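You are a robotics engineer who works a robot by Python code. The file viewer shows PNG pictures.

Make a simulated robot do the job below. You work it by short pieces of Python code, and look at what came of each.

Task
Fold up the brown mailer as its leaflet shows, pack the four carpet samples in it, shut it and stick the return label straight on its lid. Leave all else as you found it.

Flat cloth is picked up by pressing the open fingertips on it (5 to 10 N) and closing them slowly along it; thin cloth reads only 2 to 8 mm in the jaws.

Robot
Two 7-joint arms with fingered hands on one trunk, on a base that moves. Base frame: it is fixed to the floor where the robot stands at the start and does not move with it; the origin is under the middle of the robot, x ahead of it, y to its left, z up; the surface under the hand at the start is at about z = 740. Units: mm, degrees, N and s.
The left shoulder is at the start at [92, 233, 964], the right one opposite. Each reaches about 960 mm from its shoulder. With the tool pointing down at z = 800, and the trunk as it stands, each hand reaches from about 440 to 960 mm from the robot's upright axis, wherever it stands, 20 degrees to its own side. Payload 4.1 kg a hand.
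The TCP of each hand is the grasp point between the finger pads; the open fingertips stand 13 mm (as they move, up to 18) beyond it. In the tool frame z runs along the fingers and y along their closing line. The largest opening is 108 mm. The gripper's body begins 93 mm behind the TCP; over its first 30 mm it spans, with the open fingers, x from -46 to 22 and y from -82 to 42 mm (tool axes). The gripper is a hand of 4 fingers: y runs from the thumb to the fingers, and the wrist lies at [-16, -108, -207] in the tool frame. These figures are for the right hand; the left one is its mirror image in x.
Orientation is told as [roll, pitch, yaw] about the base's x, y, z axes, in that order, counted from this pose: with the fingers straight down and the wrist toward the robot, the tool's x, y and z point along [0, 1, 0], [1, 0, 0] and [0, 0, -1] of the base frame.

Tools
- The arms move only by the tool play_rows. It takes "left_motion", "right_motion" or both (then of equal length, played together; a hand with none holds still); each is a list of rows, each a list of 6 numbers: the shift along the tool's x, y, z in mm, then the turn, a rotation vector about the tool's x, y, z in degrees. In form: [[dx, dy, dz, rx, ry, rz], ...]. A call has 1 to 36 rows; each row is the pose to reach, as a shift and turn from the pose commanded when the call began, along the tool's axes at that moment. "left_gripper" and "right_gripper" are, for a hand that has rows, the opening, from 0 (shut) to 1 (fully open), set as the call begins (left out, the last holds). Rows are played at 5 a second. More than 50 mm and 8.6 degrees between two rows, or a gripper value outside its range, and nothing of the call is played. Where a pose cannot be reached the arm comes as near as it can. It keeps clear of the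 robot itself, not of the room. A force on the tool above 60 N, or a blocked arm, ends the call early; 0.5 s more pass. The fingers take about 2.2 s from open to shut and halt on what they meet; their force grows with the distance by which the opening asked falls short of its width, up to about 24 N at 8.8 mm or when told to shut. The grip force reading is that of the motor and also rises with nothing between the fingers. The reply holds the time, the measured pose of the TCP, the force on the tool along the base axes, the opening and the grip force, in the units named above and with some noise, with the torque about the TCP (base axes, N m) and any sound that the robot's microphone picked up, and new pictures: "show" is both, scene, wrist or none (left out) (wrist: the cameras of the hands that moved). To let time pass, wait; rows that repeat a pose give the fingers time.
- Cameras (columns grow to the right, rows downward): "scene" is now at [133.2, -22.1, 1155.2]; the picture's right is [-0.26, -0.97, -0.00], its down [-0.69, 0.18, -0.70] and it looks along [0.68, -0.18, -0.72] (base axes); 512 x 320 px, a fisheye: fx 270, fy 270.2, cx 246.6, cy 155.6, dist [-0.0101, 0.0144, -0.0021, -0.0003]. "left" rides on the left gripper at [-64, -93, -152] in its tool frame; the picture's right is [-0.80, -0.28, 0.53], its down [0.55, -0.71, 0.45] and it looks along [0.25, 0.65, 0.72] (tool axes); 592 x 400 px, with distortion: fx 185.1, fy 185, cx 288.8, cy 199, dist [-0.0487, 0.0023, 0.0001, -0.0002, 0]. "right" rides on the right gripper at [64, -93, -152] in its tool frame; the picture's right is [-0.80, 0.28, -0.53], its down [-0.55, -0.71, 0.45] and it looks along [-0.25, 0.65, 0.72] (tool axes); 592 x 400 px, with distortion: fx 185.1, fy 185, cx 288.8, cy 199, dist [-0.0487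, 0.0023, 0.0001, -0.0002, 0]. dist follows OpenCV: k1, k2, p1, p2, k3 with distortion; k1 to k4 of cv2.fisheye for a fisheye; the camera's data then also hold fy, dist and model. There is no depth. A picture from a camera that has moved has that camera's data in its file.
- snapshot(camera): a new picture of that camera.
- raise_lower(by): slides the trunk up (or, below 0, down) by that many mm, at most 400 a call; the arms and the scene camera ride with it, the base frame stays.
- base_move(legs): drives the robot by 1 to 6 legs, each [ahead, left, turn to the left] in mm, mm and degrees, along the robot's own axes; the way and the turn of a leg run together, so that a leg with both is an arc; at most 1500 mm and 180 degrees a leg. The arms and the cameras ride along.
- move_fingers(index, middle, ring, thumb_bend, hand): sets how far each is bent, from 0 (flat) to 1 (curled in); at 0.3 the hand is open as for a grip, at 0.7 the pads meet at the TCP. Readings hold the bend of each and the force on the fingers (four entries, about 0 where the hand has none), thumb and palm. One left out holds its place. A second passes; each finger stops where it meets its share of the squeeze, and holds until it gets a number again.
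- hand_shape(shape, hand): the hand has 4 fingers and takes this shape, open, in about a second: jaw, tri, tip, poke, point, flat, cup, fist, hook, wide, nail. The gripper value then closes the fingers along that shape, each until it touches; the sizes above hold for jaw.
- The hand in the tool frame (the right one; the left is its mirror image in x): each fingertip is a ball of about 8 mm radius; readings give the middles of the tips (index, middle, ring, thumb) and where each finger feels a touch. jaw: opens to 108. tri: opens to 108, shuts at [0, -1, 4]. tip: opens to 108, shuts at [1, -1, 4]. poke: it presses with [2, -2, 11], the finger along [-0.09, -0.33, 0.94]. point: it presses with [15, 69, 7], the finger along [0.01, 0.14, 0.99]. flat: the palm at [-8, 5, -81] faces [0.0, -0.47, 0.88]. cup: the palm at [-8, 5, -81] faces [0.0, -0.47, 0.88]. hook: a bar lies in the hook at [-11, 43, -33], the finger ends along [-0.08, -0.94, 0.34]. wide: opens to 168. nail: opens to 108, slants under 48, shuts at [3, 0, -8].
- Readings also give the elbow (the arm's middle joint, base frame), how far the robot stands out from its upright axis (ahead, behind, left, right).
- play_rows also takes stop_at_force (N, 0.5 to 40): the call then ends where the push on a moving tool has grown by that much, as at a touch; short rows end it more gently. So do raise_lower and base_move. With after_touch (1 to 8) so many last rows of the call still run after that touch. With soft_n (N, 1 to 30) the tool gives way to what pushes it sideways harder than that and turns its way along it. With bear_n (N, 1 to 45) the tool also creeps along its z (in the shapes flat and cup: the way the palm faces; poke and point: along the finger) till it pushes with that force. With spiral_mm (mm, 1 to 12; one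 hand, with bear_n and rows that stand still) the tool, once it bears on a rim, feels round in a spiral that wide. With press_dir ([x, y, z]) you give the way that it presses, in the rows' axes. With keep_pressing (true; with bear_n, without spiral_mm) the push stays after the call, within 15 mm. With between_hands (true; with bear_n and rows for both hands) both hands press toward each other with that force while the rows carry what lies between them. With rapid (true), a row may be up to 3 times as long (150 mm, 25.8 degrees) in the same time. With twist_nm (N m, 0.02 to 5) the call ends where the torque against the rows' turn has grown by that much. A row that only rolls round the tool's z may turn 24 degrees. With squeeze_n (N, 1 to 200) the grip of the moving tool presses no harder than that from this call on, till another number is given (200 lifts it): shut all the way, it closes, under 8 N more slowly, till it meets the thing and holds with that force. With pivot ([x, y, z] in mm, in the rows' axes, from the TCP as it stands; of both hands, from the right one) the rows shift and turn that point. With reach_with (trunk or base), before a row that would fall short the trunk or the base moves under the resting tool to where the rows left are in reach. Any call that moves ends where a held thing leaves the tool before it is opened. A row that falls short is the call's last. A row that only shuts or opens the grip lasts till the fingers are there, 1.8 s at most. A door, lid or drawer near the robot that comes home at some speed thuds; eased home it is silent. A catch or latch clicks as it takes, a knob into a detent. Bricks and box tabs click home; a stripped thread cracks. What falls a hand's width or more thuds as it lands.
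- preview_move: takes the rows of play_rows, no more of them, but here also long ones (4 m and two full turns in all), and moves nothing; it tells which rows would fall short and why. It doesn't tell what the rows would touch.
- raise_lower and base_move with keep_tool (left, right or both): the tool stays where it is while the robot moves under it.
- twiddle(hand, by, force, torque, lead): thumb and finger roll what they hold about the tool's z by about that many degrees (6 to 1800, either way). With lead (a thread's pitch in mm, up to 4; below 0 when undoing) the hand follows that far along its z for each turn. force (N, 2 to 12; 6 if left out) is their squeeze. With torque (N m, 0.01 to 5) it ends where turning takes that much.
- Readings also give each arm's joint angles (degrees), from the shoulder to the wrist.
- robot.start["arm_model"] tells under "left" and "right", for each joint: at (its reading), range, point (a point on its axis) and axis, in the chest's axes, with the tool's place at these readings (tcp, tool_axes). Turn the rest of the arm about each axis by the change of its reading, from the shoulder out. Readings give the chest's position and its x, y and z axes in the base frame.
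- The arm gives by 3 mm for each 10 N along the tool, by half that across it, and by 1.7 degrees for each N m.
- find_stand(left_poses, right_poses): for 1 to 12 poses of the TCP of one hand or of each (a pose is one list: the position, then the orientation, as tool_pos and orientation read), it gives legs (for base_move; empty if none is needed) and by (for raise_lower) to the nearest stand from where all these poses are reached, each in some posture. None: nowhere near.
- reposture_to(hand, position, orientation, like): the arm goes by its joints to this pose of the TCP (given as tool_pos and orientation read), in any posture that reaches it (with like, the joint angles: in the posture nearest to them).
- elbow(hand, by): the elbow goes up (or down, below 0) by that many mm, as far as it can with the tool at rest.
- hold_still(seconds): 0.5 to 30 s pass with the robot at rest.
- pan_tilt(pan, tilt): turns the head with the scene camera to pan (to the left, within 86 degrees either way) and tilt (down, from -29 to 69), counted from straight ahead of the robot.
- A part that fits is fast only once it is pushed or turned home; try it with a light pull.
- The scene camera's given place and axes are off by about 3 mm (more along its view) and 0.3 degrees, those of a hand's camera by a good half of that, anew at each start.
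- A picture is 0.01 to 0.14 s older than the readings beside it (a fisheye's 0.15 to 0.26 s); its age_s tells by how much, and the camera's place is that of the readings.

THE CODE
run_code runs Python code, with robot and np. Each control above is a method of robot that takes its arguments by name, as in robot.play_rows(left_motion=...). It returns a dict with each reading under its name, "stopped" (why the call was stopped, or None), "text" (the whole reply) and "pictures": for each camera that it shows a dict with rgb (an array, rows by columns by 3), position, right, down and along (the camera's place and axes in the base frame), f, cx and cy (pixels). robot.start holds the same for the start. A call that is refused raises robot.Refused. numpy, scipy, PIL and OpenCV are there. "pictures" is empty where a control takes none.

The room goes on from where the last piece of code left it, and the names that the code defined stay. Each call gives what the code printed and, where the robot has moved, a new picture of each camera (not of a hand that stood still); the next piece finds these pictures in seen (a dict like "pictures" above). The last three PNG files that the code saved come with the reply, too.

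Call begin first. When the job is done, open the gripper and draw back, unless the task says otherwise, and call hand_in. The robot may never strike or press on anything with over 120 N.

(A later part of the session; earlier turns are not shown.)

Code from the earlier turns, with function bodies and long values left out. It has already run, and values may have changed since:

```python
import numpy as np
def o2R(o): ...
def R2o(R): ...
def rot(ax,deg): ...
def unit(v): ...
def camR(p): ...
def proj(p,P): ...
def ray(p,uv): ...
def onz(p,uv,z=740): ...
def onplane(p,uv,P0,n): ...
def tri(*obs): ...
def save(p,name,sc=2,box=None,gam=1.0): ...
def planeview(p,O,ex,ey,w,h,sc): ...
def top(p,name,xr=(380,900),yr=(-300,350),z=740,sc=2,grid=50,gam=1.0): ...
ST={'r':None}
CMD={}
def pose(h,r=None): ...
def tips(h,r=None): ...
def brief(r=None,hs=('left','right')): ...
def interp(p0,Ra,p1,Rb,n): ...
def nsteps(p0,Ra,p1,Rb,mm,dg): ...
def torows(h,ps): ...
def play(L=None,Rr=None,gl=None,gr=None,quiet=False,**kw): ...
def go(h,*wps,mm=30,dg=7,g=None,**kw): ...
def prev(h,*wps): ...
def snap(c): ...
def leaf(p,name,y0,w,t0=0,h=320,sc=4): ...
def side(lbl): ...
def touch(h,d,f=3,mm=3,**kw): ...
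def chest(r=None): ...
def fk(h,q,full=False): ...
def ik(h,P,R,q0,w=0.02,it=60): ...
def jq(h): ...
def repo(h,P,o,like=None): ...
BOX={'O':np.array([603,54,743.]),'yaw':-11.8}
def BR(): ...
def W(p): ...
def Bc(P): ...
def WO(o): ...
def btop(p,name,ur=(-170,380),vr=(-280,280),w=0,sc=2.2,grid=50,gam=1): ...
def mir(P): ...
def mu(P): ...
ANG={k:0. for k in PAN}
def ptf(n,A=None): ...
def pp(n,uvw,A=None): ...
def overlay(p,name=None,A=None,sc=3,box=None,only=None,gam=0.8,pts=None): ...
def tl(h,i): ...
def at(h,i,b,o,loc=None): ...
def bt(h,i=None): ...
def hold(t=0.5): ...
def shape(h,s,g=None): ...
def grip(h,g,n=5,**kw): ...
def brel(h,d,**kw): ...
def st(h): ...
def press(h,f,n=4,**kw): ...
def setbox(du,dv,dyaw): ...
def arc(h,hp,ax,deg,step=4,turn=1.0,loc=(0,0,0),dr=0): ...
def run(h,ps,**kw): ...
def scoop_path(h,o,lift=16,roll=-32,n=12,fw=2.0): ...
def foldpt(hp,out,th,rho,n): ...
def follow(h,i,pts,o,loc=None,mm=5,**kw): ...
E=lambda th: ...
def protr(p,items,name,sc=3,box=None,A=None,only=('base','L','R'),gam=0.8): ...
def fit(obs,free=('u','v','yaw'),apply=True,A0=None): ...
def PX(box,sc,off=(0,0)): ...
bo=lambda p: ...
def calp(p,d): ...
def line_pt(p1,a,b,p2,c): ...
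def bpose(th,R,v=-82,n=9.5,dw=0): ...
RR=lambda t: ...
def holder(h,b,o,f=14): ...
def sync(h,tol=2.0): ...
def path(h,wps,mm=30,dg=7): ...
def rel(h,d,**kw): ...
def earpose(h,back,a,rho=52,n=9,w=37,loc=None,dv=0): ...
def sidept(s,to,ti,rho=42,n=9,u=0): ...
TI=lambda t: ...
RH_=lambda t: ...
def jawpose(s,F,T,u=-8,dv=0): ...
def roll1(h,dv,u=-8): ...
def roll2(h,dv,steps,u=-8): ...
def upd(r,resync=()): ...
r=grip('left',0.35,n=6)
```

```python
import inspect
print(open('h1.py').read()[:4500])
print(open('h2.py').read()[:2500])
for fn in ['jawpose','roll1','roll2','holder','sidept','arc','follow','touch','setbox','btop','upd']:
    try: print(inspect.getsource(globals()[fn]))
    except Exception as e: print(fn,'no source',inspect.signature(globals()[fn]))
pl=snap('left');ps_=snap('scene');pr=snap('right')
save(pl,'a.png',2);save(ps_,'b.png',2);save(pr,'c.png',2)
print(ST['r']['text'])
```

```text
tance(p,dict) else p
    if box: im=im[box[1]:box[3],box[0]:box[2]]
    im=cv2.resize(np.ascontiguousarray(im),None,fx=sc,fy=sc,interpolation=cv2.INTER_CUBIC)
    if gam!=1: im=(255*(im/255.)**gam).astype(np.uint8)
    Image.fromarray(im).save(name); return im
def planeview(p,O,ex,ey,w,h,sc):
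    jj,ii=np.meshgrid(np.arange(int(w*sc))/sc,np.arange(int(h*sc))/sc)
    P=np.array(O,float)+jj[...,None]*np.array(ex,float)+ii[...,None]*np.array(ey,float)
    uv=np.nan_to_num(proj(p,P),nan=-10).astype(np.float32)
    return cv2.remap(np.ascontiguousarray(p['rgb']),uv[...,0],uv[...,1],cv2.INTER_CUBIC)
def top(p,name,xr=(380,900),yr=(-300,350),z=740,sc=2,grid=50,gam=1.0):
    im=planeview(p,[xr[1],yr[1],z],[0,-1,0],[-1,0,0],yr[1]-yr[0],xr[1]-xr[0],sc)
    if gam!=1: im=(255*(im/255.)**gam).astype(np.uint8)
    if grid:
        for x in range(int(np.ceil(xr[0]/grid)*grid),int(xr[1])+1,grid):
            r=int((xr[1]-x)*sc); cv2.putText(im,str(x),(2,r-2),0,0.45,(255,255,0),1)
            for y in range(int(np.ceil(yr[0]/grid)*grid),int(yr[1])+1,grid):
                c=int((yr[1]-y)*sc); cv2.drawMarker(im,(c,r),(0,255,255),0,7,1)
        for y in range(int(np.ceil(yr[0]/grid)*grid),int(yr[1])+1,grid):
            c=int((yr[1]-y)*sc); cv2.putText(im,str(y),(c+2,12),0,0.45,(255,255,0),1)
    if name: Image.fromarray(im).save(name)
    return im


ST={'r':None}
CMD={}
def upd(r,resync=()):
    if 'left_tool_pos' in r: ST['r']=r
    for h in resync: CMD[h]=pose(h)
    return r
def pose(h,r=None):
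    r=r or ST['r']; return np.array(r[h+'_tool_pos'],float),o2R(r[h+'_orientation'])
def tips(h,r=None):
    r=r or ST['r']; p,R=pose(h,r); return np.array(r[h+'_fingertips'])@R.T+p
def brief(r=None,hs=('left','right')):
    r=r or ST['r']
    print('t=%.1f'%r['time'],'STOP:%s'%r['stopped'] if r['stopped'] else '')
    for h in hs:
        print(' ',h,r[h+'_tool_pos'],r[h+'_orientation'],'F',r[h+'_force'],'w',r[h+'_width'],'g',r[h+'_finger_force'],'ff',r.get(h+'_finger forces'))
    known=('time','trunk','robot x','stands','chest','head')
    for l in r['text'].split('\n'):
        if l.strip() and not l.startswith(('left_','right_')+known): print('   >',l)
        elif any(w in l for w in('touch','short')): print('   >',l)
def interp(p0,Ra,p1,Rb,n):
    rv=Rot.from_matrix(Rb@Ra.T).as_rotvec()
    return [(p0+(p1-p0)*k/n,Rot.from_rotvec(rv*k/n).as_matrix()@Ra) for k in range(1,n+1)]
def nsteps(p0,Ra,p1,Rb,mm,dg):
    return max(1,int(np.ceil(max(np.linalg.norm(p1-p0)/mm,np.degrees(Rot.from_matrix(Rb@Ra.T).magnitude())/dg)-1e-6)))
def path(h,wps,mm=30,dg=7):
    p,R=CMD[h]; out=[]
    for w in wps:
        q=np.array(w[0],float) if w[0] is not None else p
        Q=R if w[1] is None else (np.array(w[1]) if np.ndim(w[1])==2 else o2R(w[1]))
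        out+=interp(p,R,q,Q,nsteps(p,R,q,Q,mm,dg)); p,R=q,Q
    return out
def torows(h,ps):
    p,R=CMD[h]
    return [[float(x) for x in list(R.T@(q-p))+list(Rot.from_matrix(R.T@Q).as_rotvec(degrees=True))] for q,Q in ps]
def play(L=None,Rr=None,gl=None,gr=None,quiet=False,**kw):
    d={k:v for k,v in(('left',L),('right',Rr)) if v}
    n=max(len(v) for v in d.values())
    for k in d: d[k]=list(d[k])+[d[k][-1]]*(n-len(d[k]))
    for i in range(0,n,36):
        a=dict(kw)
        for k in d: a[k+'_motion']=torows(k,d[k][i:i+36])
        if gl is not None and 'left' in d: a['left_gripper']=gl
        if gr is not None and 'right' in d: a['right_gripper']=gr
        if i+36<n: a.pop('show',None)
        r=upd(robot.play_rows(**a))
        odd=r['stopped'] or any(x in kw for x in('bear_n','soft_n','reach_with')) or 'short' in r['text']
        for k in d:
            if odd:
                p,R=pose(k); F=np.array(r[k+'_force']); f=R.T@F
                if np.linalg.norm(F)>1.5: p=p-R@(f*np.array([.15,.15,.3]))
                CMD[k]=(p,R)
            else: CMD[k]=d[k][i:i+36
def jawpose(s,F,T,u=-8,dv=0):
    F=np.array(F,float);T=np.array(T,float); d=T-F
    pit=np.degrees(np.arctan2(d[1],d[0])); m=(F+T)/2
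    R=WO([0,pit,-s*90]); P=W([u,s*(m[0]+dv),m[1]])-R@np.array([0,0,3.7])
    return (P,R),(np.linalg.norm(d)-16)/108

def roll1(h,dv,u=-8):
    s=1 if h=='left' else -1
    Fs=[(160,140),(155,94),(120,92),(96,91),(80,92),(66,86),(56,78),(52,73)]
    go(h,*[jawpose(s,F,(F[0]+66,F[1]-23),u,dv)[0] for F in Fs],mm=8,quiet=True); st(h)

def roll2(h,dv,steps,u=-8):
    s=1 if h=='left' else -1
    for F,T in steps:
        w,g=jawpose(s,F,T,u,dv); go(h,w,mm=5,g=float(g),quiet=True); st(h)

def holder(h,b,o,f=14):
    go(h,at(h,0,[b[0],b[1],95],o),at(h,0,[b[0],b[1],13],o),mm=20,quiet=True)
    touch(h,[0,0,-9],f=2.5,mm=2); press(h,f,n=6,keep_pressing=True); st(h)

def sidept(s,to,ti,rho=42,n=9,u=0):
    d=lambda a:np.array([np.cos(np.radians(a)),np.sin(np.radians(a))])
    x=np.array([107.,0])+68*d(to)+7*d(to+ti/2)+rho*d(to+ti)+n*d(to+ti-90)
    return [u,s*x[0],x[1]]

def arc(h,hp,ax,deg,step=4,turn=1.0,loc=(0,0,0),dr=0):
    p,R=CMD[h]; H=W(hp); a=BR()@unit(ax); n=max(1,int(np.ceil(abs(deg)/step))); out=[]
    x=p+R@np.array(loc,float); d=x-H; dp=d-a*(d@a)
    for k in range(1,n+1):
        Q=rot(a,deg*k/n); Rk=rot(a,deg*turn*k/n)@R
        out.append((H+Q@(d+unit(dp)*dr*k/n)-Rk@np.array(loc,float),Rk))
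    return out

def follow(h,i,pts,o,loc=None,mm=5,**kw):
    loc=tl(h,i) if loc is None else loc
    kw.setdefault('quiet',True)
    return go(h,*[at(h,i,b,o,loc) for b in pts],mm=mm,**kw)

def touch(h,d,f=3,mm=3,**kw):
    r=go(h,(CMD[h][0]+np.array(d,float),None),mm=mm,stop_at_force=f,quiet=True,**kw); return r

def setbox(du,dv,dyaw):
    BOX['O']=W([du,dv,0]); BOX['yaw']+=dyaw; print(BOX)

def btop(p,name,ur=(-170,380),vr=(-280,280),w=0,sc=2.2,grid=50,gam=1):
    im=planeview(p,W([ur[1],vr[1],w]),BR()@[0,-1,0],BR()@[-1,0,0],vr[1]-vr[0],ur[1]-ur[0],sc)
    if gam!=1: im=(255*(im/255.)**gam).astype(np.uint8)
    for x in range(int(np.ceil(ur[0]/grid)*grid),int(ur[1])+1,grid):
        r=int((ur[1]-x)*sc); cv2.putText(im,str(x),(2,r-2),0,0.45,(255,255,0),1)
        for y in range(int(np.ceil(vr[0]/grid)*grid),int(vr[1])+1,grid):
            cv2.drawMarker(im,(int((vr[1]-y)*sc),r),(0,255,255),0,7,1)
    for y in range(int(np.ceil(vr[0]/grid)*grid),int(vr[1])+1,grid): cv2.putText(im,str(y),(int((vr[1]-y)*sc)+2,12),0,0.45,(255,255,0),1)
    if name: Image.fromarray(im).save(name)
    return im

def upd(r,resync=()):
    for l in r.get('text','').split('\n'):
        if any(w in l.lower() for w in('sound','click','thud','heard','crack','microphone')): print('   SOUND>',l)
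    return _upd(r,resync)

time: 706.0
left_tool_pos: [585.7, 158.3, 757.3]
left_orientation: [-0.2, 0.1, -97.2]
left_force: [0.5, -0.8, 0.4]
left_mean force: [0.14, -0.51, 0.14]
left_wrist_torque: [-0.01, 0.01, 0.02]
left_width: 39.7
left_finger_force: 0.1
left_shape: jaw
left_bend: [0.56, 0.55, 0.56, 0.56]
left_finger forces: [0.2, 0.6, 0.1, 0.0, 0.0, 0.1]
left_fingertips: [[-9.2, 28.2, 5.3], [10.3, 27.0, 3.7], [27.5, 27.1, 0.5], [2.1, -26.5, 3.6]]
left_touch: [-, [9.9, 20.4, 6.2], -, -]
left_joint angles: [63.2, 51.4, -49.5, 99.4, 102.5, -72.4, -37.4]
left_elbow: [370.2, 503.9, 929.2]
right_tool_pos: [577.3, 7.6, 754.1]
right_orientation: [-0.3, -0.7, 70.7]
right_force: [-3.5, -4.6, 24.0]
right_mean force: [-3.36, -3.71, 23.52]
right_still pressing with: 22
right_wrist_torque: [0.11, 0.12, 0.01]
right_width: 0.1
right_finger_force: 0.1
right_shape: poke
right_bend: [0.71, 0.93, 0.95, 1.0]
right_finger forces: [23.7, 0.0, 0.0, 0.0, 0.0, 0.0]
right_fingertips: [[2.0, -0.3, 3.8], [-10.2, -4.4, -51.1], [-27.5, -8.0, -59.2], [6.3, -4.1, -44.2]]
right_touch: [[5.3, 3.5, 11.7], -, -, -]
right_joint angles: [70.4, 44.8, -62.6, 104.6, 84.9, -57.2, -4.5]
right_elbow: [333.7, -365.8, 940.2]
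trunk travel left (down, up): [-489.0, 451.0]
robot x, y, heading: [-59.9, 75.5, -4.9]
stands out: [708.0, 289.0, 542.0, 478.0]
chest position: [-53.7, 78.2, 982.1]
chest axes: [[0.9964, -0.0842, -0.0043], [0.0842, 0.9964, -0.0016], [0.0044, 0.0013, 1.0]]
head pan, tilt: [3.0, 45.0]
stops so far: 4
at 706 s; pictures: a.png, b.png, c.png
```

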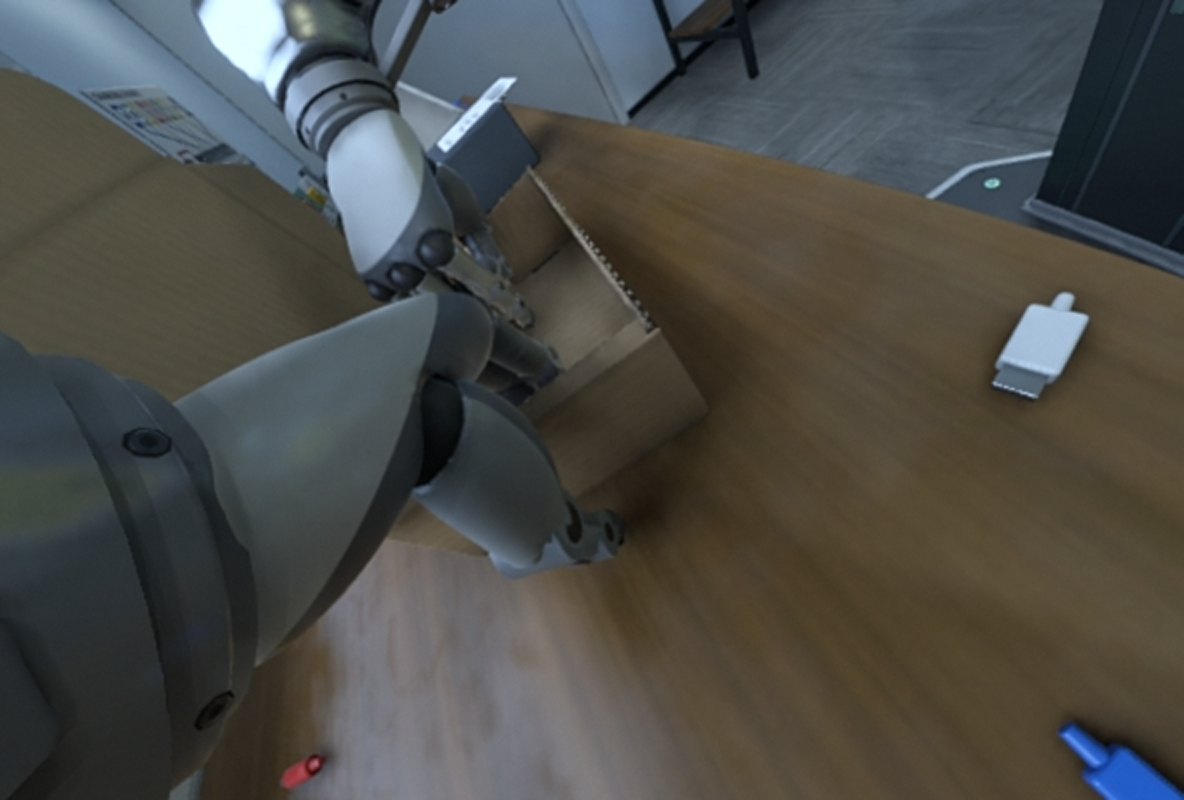

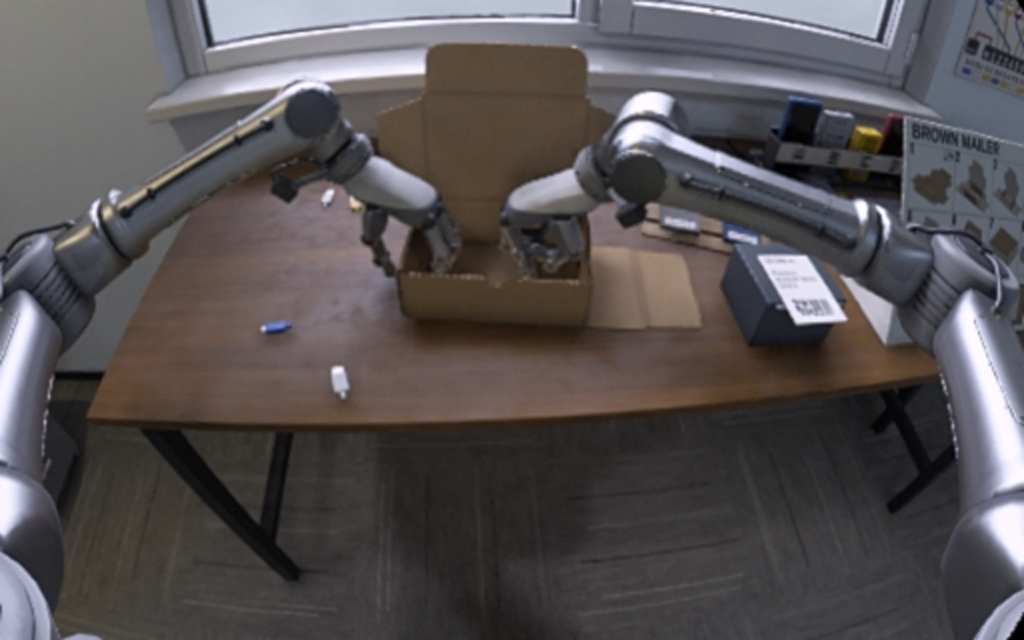

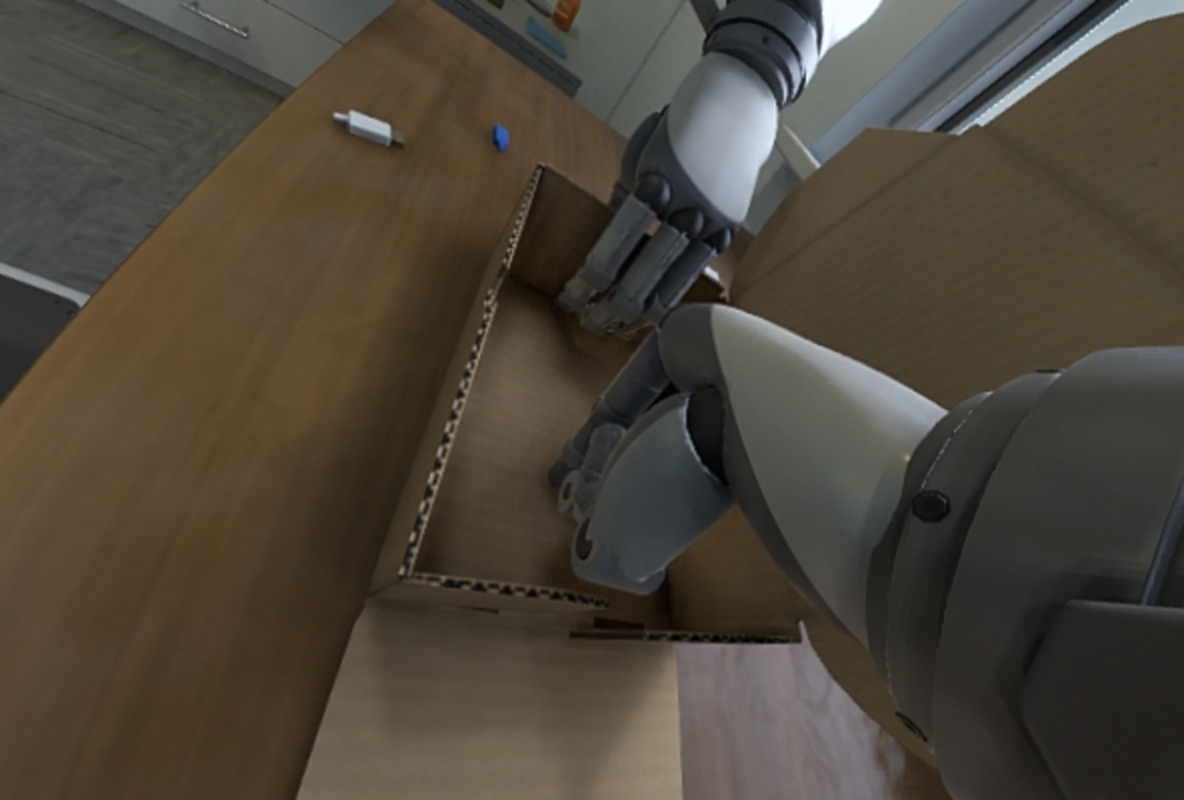

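```python
save(pr,'a.png',7,box=(240,70,390,190),gam=0.55)
save(pr,'b.png',7,box=(180,270,350,340),gam=0.7)
save(pl,'c.png',7,box=(220,130,370,270),gam=0.6)
```

```text
at 706 s; pictures: a.png, b.png, c.png
```

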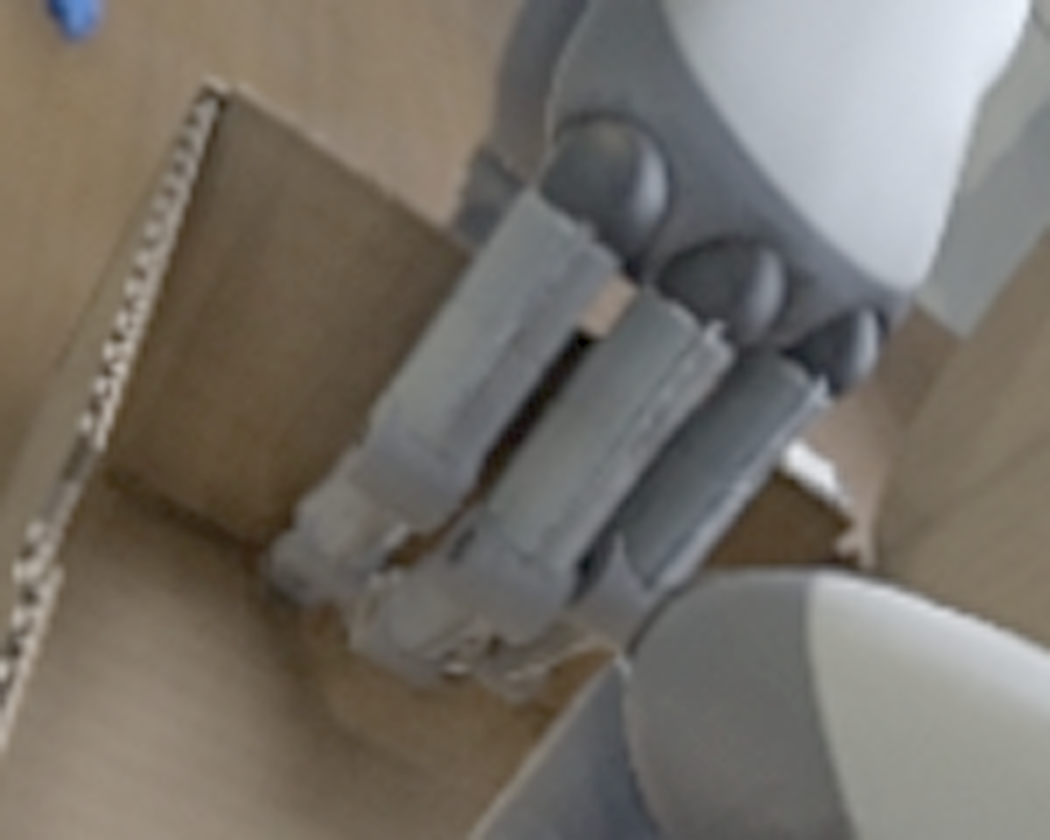

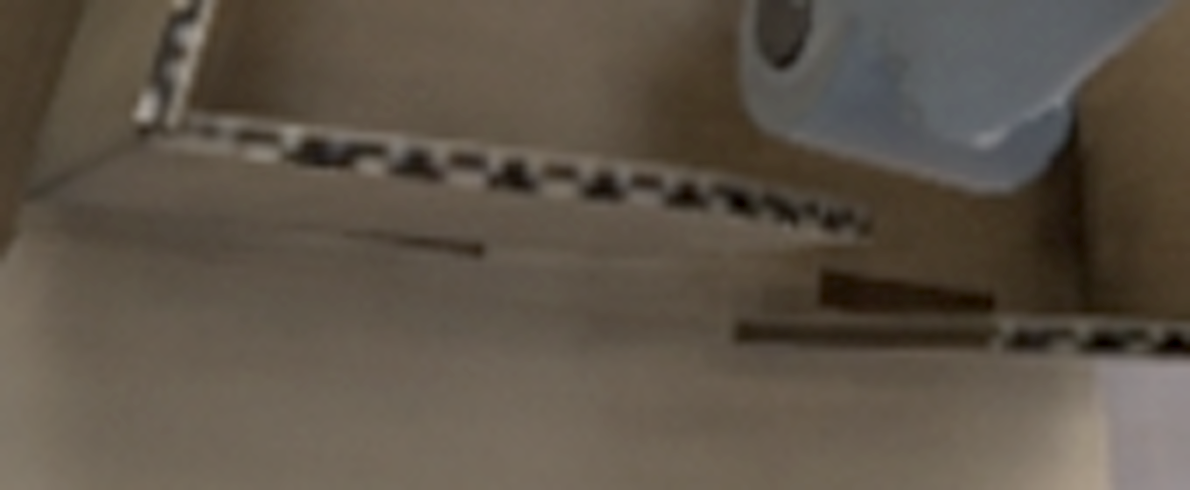

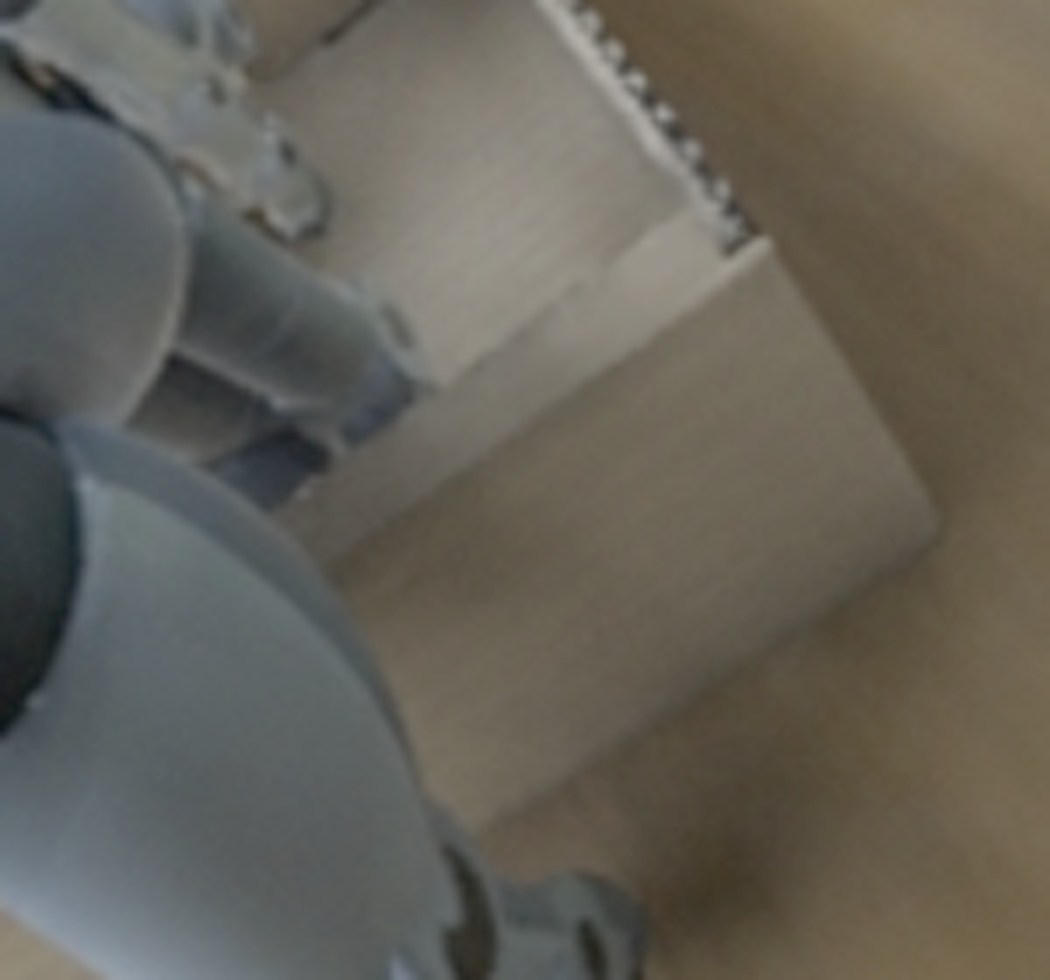

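```python
ANG.update(L=90,Ls=90,Li=88)
print(ANG,BOX)
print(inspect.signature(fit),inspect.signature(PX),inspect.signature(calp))
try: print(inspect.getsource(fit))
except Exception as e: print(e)
overlay(pr,'a.png',sc=3,box=(120,40,460,400),only=['base','F','L','Ls','Li','R','FR','BR','B'])
overlay(pl,'b.png',sc=5,box=(190,70,380,290),only=['base','F','L','Ls','Li','FR'])
overlay(ps_,'c.png',sc=5,box=(170,10,370,180))
```

```text
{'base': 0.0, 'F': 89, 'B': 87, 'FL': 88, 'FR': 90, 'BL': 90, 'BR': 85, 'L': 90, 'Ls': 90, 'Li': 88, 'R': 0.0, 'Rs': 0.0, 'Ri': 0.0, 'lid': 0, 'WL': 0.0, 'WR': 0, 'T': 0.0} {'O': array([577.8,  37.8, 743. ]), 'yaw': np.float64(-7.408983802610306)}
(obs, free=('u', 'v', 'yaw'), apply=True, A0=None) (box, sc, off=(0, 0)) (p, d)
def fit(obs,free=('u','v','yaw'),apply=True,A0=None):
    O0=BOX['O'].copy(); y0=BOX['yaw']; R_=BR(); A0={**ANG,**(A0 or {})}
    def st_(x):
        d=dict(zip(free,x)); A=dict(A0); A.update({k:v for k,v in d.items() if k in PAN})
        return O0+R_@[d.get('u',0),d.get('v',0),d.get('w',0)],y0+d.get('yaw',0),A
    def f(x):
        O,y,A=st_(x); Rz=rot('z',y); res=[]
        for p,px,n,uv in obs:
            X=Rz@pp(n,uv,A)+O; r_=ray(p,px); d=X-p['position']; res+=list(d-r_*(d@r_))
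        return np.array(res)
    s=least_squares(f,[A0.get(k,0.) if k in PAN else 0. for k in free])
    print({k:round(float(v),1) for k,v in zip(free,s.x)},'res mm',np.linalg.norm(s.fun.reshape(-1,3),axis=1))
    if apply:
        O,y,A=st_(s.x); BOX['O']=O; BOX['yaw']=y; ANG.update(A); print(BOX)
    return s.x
at 706 s; pictures: a.png, b.png, c.png
```

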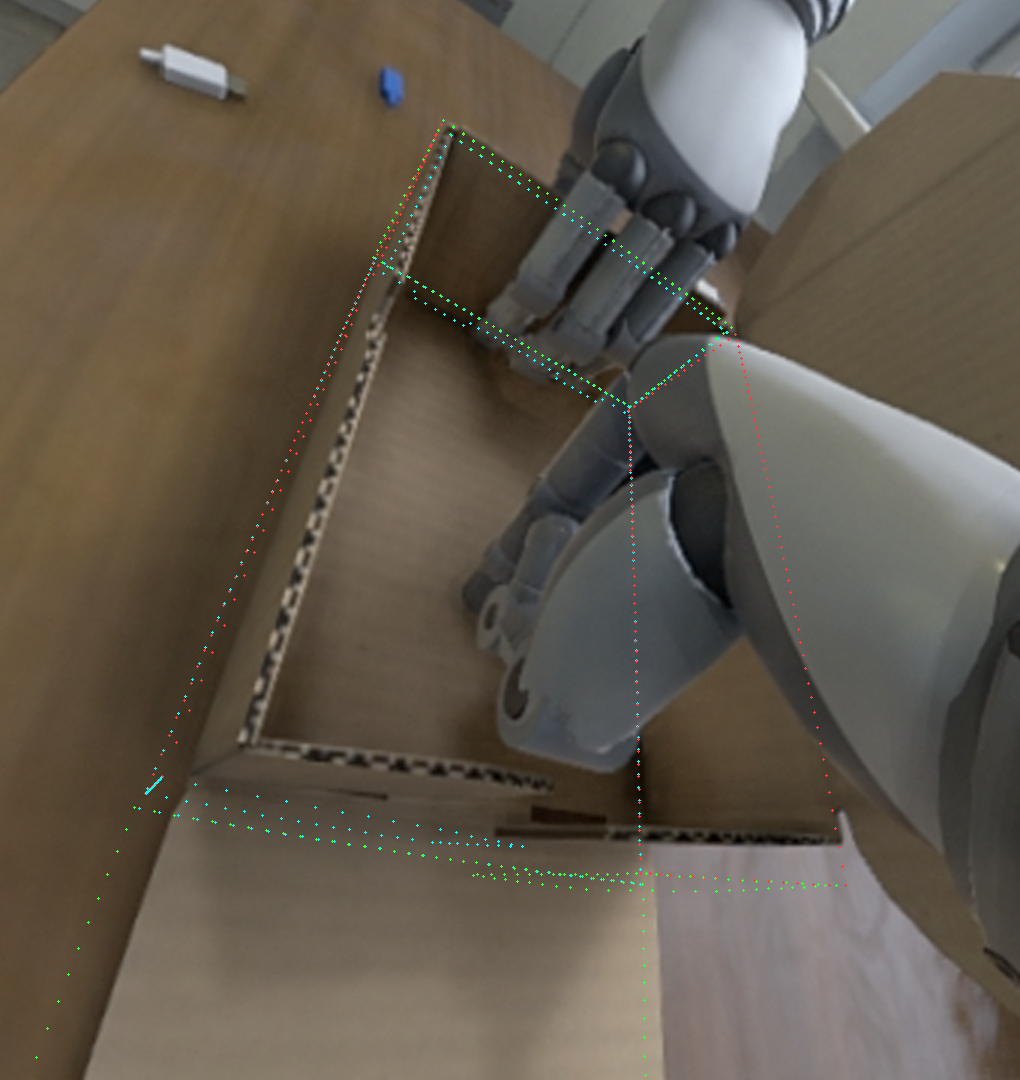

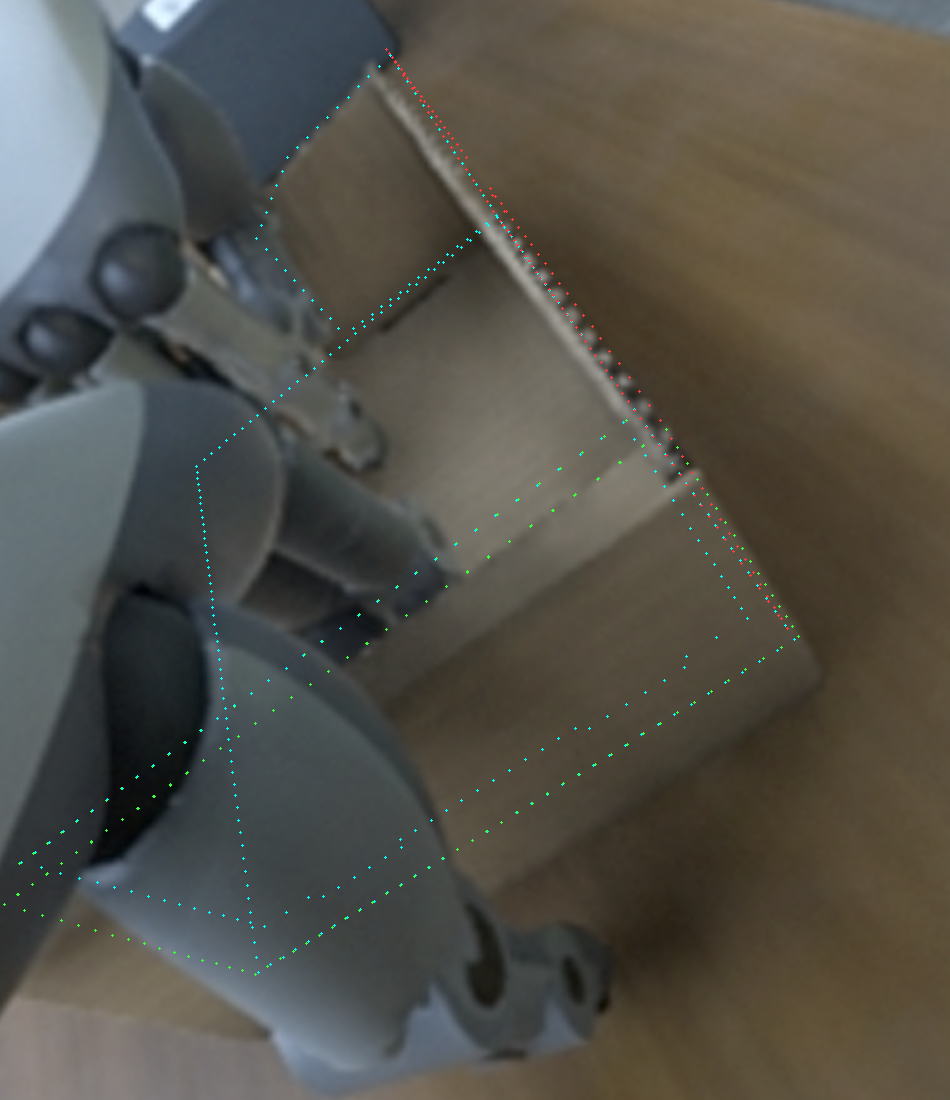

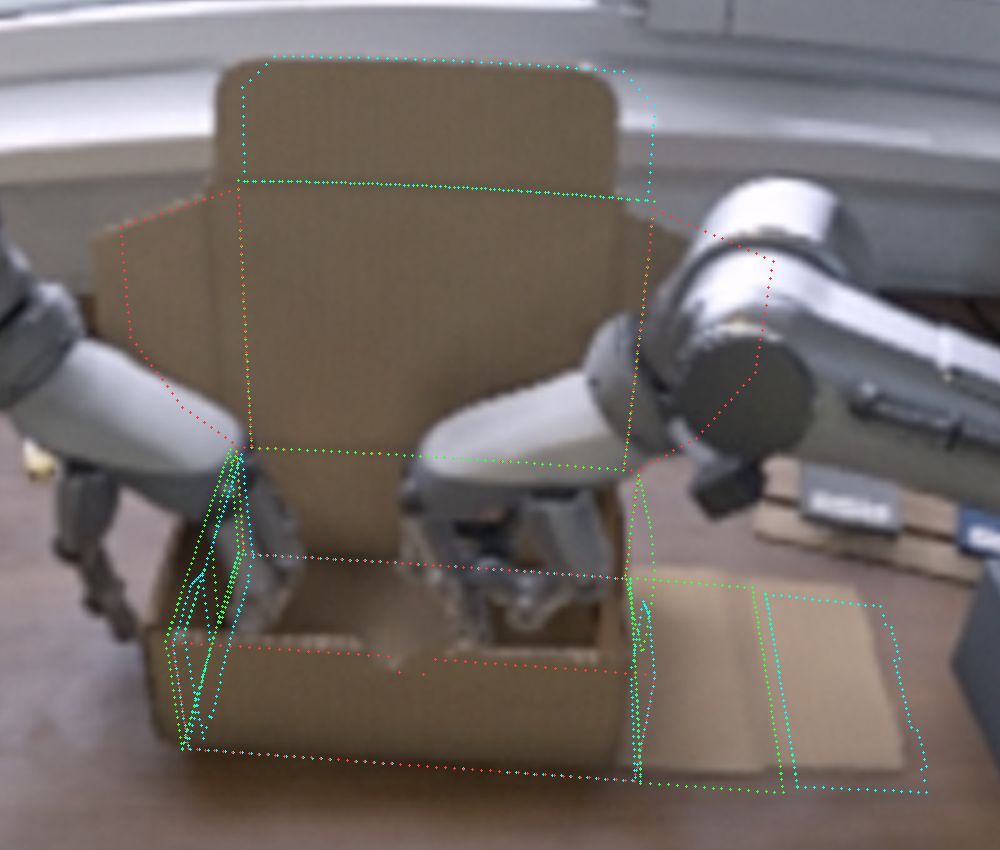

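```python
a=PX((120,40,460,400),3); b=PX((190,70,380,290),5)
obs=[(pr,a(243,742),'F',(-142,-104)),(pr,a(187,785),'base',(-75.5,-107)),(pr,a(450,124),'F',(-142,104)),(pr,a(840,838),'B',(142.5,-104)),
(pl,b(820,680),'L',(-75.5,107)),(pl,b(697,470),'L',(-75.5,175)),(pl,b(372,68),'F',(-142,-104))]
fit(obs,free=('u','v','yaw','F','L'))
overlay(pr,'a.png',sc=3,box=(120,40,460,400),only=['base','F','L','Ls','Li','R','FR','BR','B'])
overlay(pl,'b.png',sc=5,box=(190,70,380,290),only=['base','F','L','Ls','Li','FR'])
print(bt('left'),bt('right',0))
```

```text
{'u': 3.9, 'v': 9.1, 'yaw': 1.5, 'F': 90.0, 'L': 87.0} res mm [1.3 2.4 1.2 2.6 3.6 1.2 1.6]
{'O': array([582.8,  46.3, 743. ]), 'yaw': np.float64(-5.919826566684224)}
[[-18.5  83.8   9. ]
 [  1.   84.5  10.5]
 [ 18.2  84.   13.7]
 [ -6.  138.2  10.7]] [ -3.4 -38.8   7.3]
at 706 s; pictures: a.png, b.png
```

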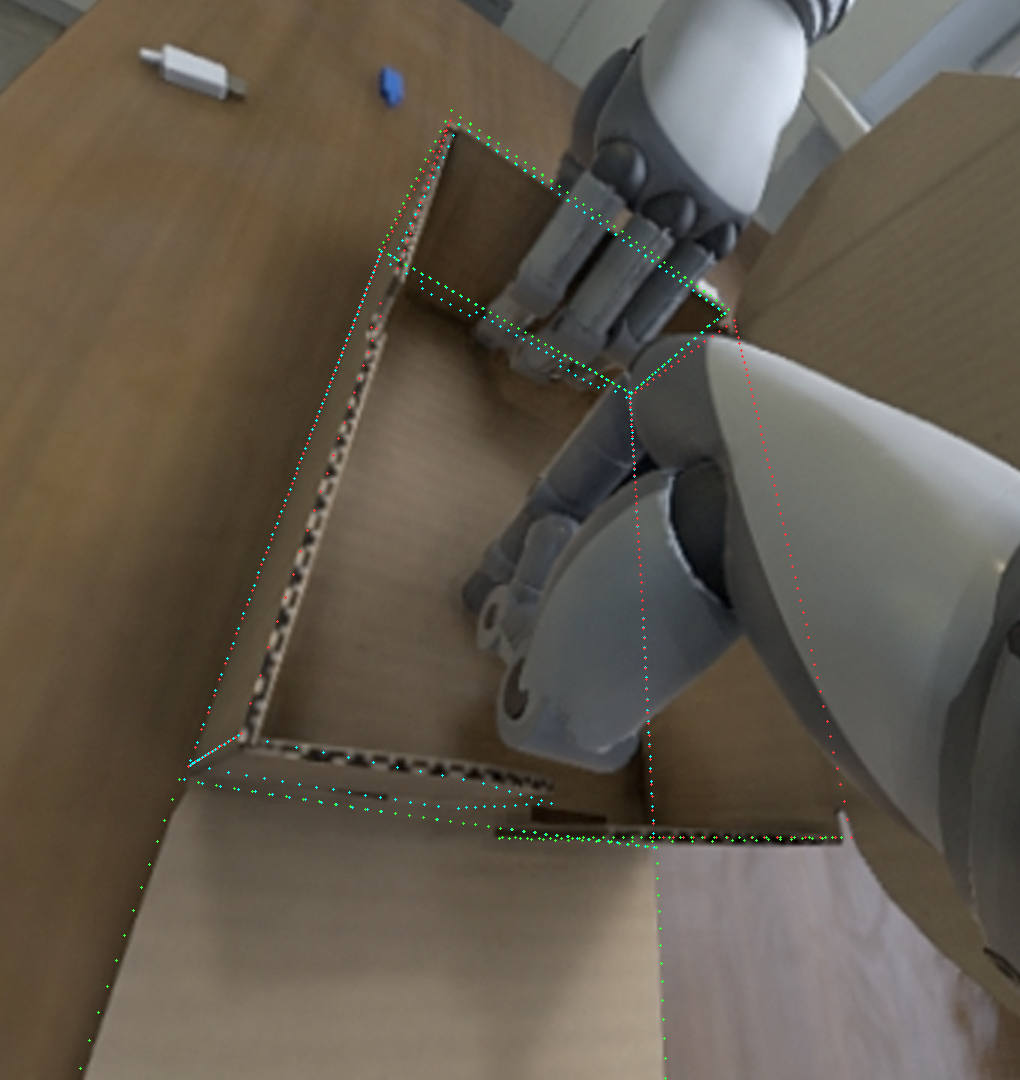

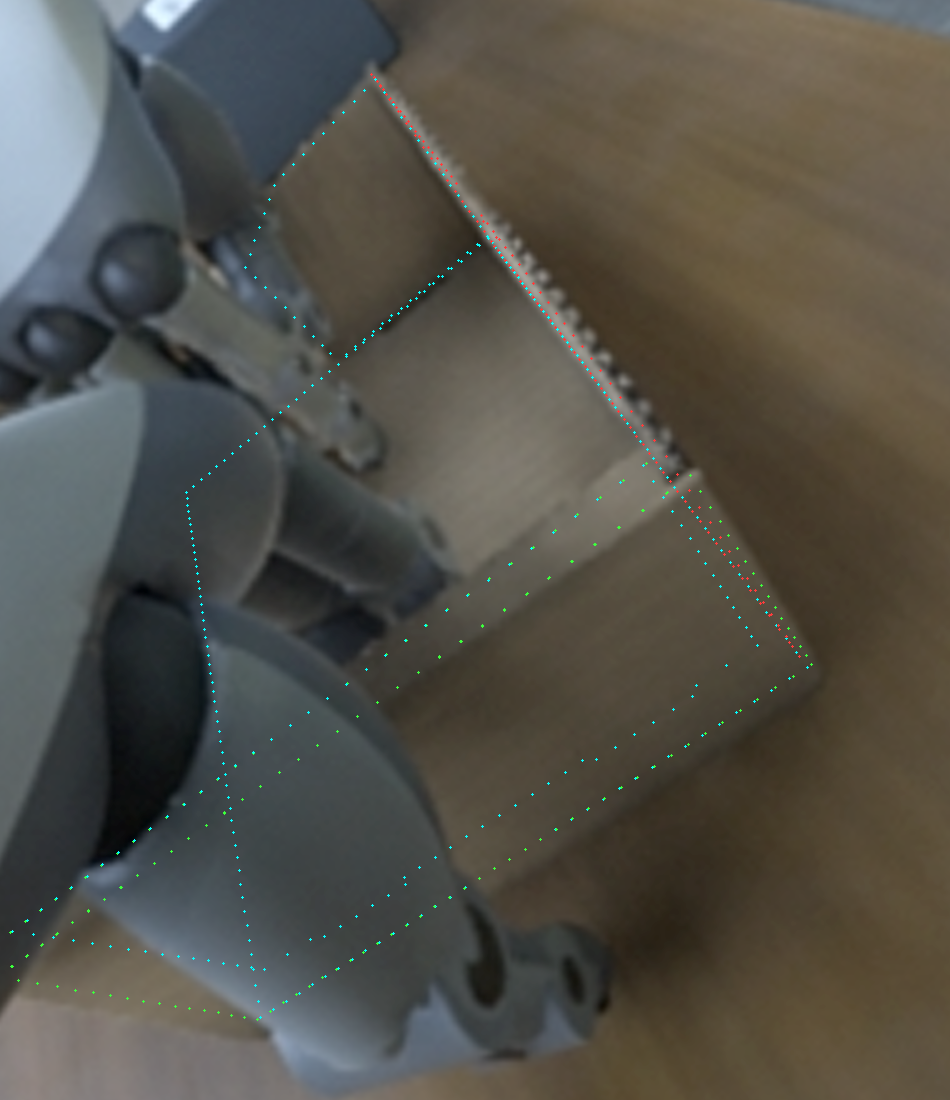

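```python
h='left'
def gap(h):
    t=tl(h,slice(None)); b=bt(h); r=ST['r']
    print('gap mid %.1f idx %.1f'%(t[1][1]-t[3][1]-16,t[0][1]-t[3][1]-16),'v',b[:,1],'w',b[:,2],'F',np.array(r[h+'_force'])@BR(),'ff',r[h+'_finger forces'],'wd',r[h+'_width'])
sync(h) if False else None
CMD[h]=pose(h)
go(h,(W([0,110,20]),WO([0,0,-90])),mm=3,quiet=True); gap(h)
go(h,(W([0,104,20]),WO([0,0,-90])),mm=1.5,g=0.2,quiet=True); gap(h)
for f in (4,8,14,24):
    grip(h,0.0,n=6,squeeze_n=f); gap(h)
pr=snap('right'); pl=snap('left')
save(pr,'a.png',7,box=(240,70,390,190),gam=0.55);save(pl,'c.png',7,box=(220,130,370,270),gam=0.6)
```

```text
gap mid 36.6 idx 37.6 v [ 81.6  82.4  81.2 135.1] w [18.7 20.1 23.3 20.3] F [ 0.1 -0.7  0.6] ff [0.3, 0.5, 0.0, 0.0, 0.0, 0.0] wd 37.4
gap mid 9.5 idx 5.5 v [ 94.6  90.8  91.  116.1] w [17.4 17.7 21.8 20.3] F [-0.6  6.6  2.6] ff [2.3, 0.0, 0.0, 0.1, 8.6, 0.0] wd 20.5
gap mid 17.4 idx 12.8 v [ 88.7  84.3  87.8 117.6] w [16.1 16.5 20.3 18.5] F [0.1 1.6 1.6] ff [0.9, 0.0, 0.1, 0.0, 2.8, 0.0] wd 19.9
gap mid 12.0 idx 8.7 v [ 93.2  90.   92.8 117.9] w [15.4 16.8 19.5 18.8] F [-0.2  4.8  1.5] ff [1.2, 0.0, 0.5, 0.0, 6.4, 0.1] wd 15.8
gap mid 6.5 idx 5.2 v [ 95.5  94.4  95.6 116.8] w [15.3 18.2 19.6 17.8] F [ 0.2  8.7 -0.4] ff [3.5, 0.1, 0.6, 0.1, 12.4, 0.1] wd 13.4
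gap mid 3.3 idx 2.7 v [ 96.8  96.4  96.6 115.6] w [16.7 17.6 19.3 17.9] F [0.5 9.4 0.5] ff [8.5, 3.1, 1.6, 0.0, 22.5, 0.0] wd 10.2
at 715 s; pictures: scene, left, a.png, c.png
```

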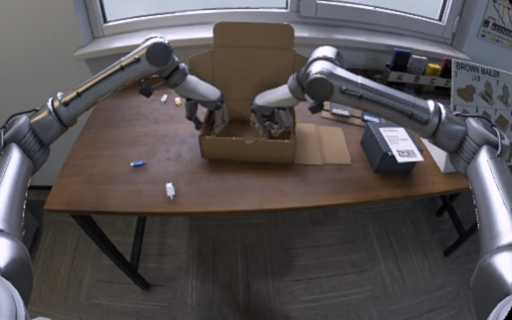

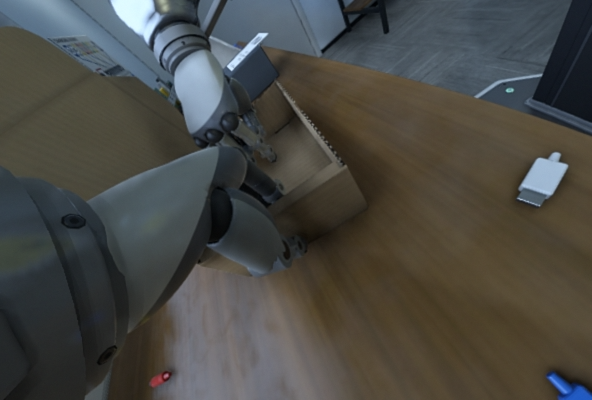

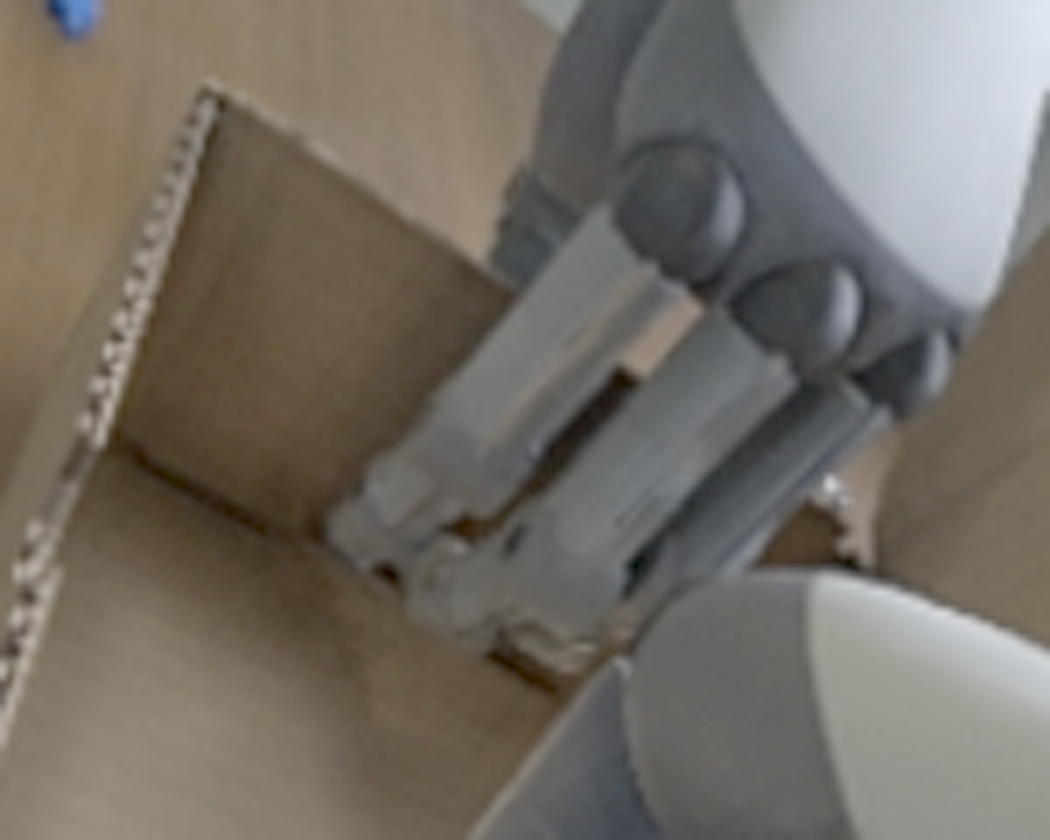

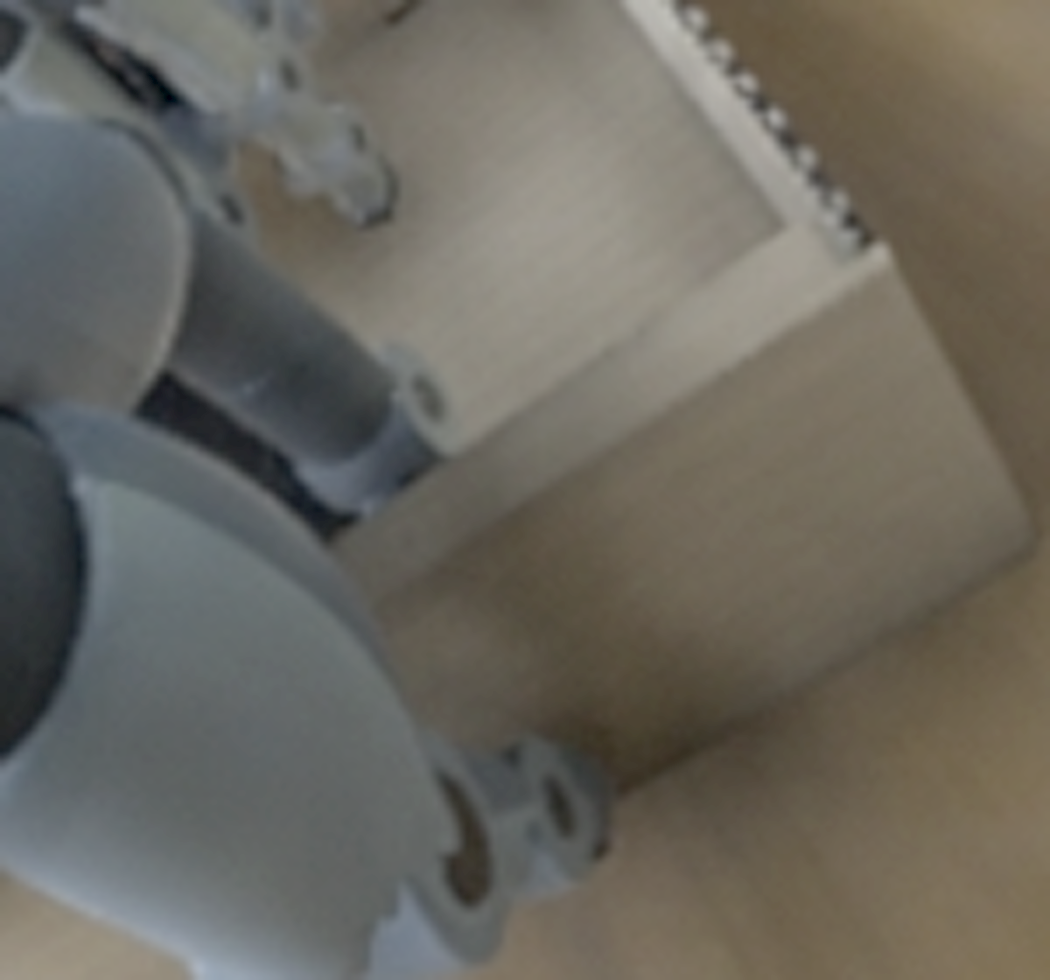

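```python
brel(h,[0,2,0],mm=1,quiet=True); gap(h)
for k in range(4):
    r=brel(h,[0,0,-2],mm=1,quiet=True); gap(h)
pr=snap('right'); pl=snap('left')
save(pr,'a.png',7,box=(240,70,390,190),gam=0.55);save(pl,'c.png',7,box=(220,130,370,270),gam=0.6)
```

```text
gap mid 4.5 idx 3.2 v [ 97.7  96.6  96.  116.9] w [14.7 16.  19.5 17.9] F [1.9 5.3 0.4] ff [10.4, 3.5, 2.1, 0.1, 21.4, 0.0] wd 9.8
gap mid 4.9 idx 3.6 v [ 97.5  96.5  96.  117.2] w [15.  15.8 19.3 17.9] F [2.  6.3 3. ] ff [11.0, 3.4, 1.9, 0.1, 23.1, 0.0] wd 9.6
gap mid 4.9 idx 3.6 v [ 97.7  96.6  96.  117.3] w [14.8 15.6 19.1 17.7] F [1.7 5.8 7.5] ff [11.6, 3.7, 2.5, 0.1, 23.6, 0.1] wd 9.6
gap mid 4.3 idx 3.5 v [ 97.9  97.3  96.7 117.5] w [15.6 15.9 19.4 18.1] F [-2.8  6.2 10.9] ff [10.9, 4.1, 2.6, 0.0, 23.2, 0.0] wd 9.8
gap mid 4.3 idx 3.2 v [ 98.   97.1  97.2 117.3] w [14.8 15.8 18.5 17.9] F [-2.3  5.6 13.8] ff [12.1, 4.0, 2.7, 0.1, 25.0, 0.0] wd 9.3
at 720 s; pictures: scene, a.png, c.png
```

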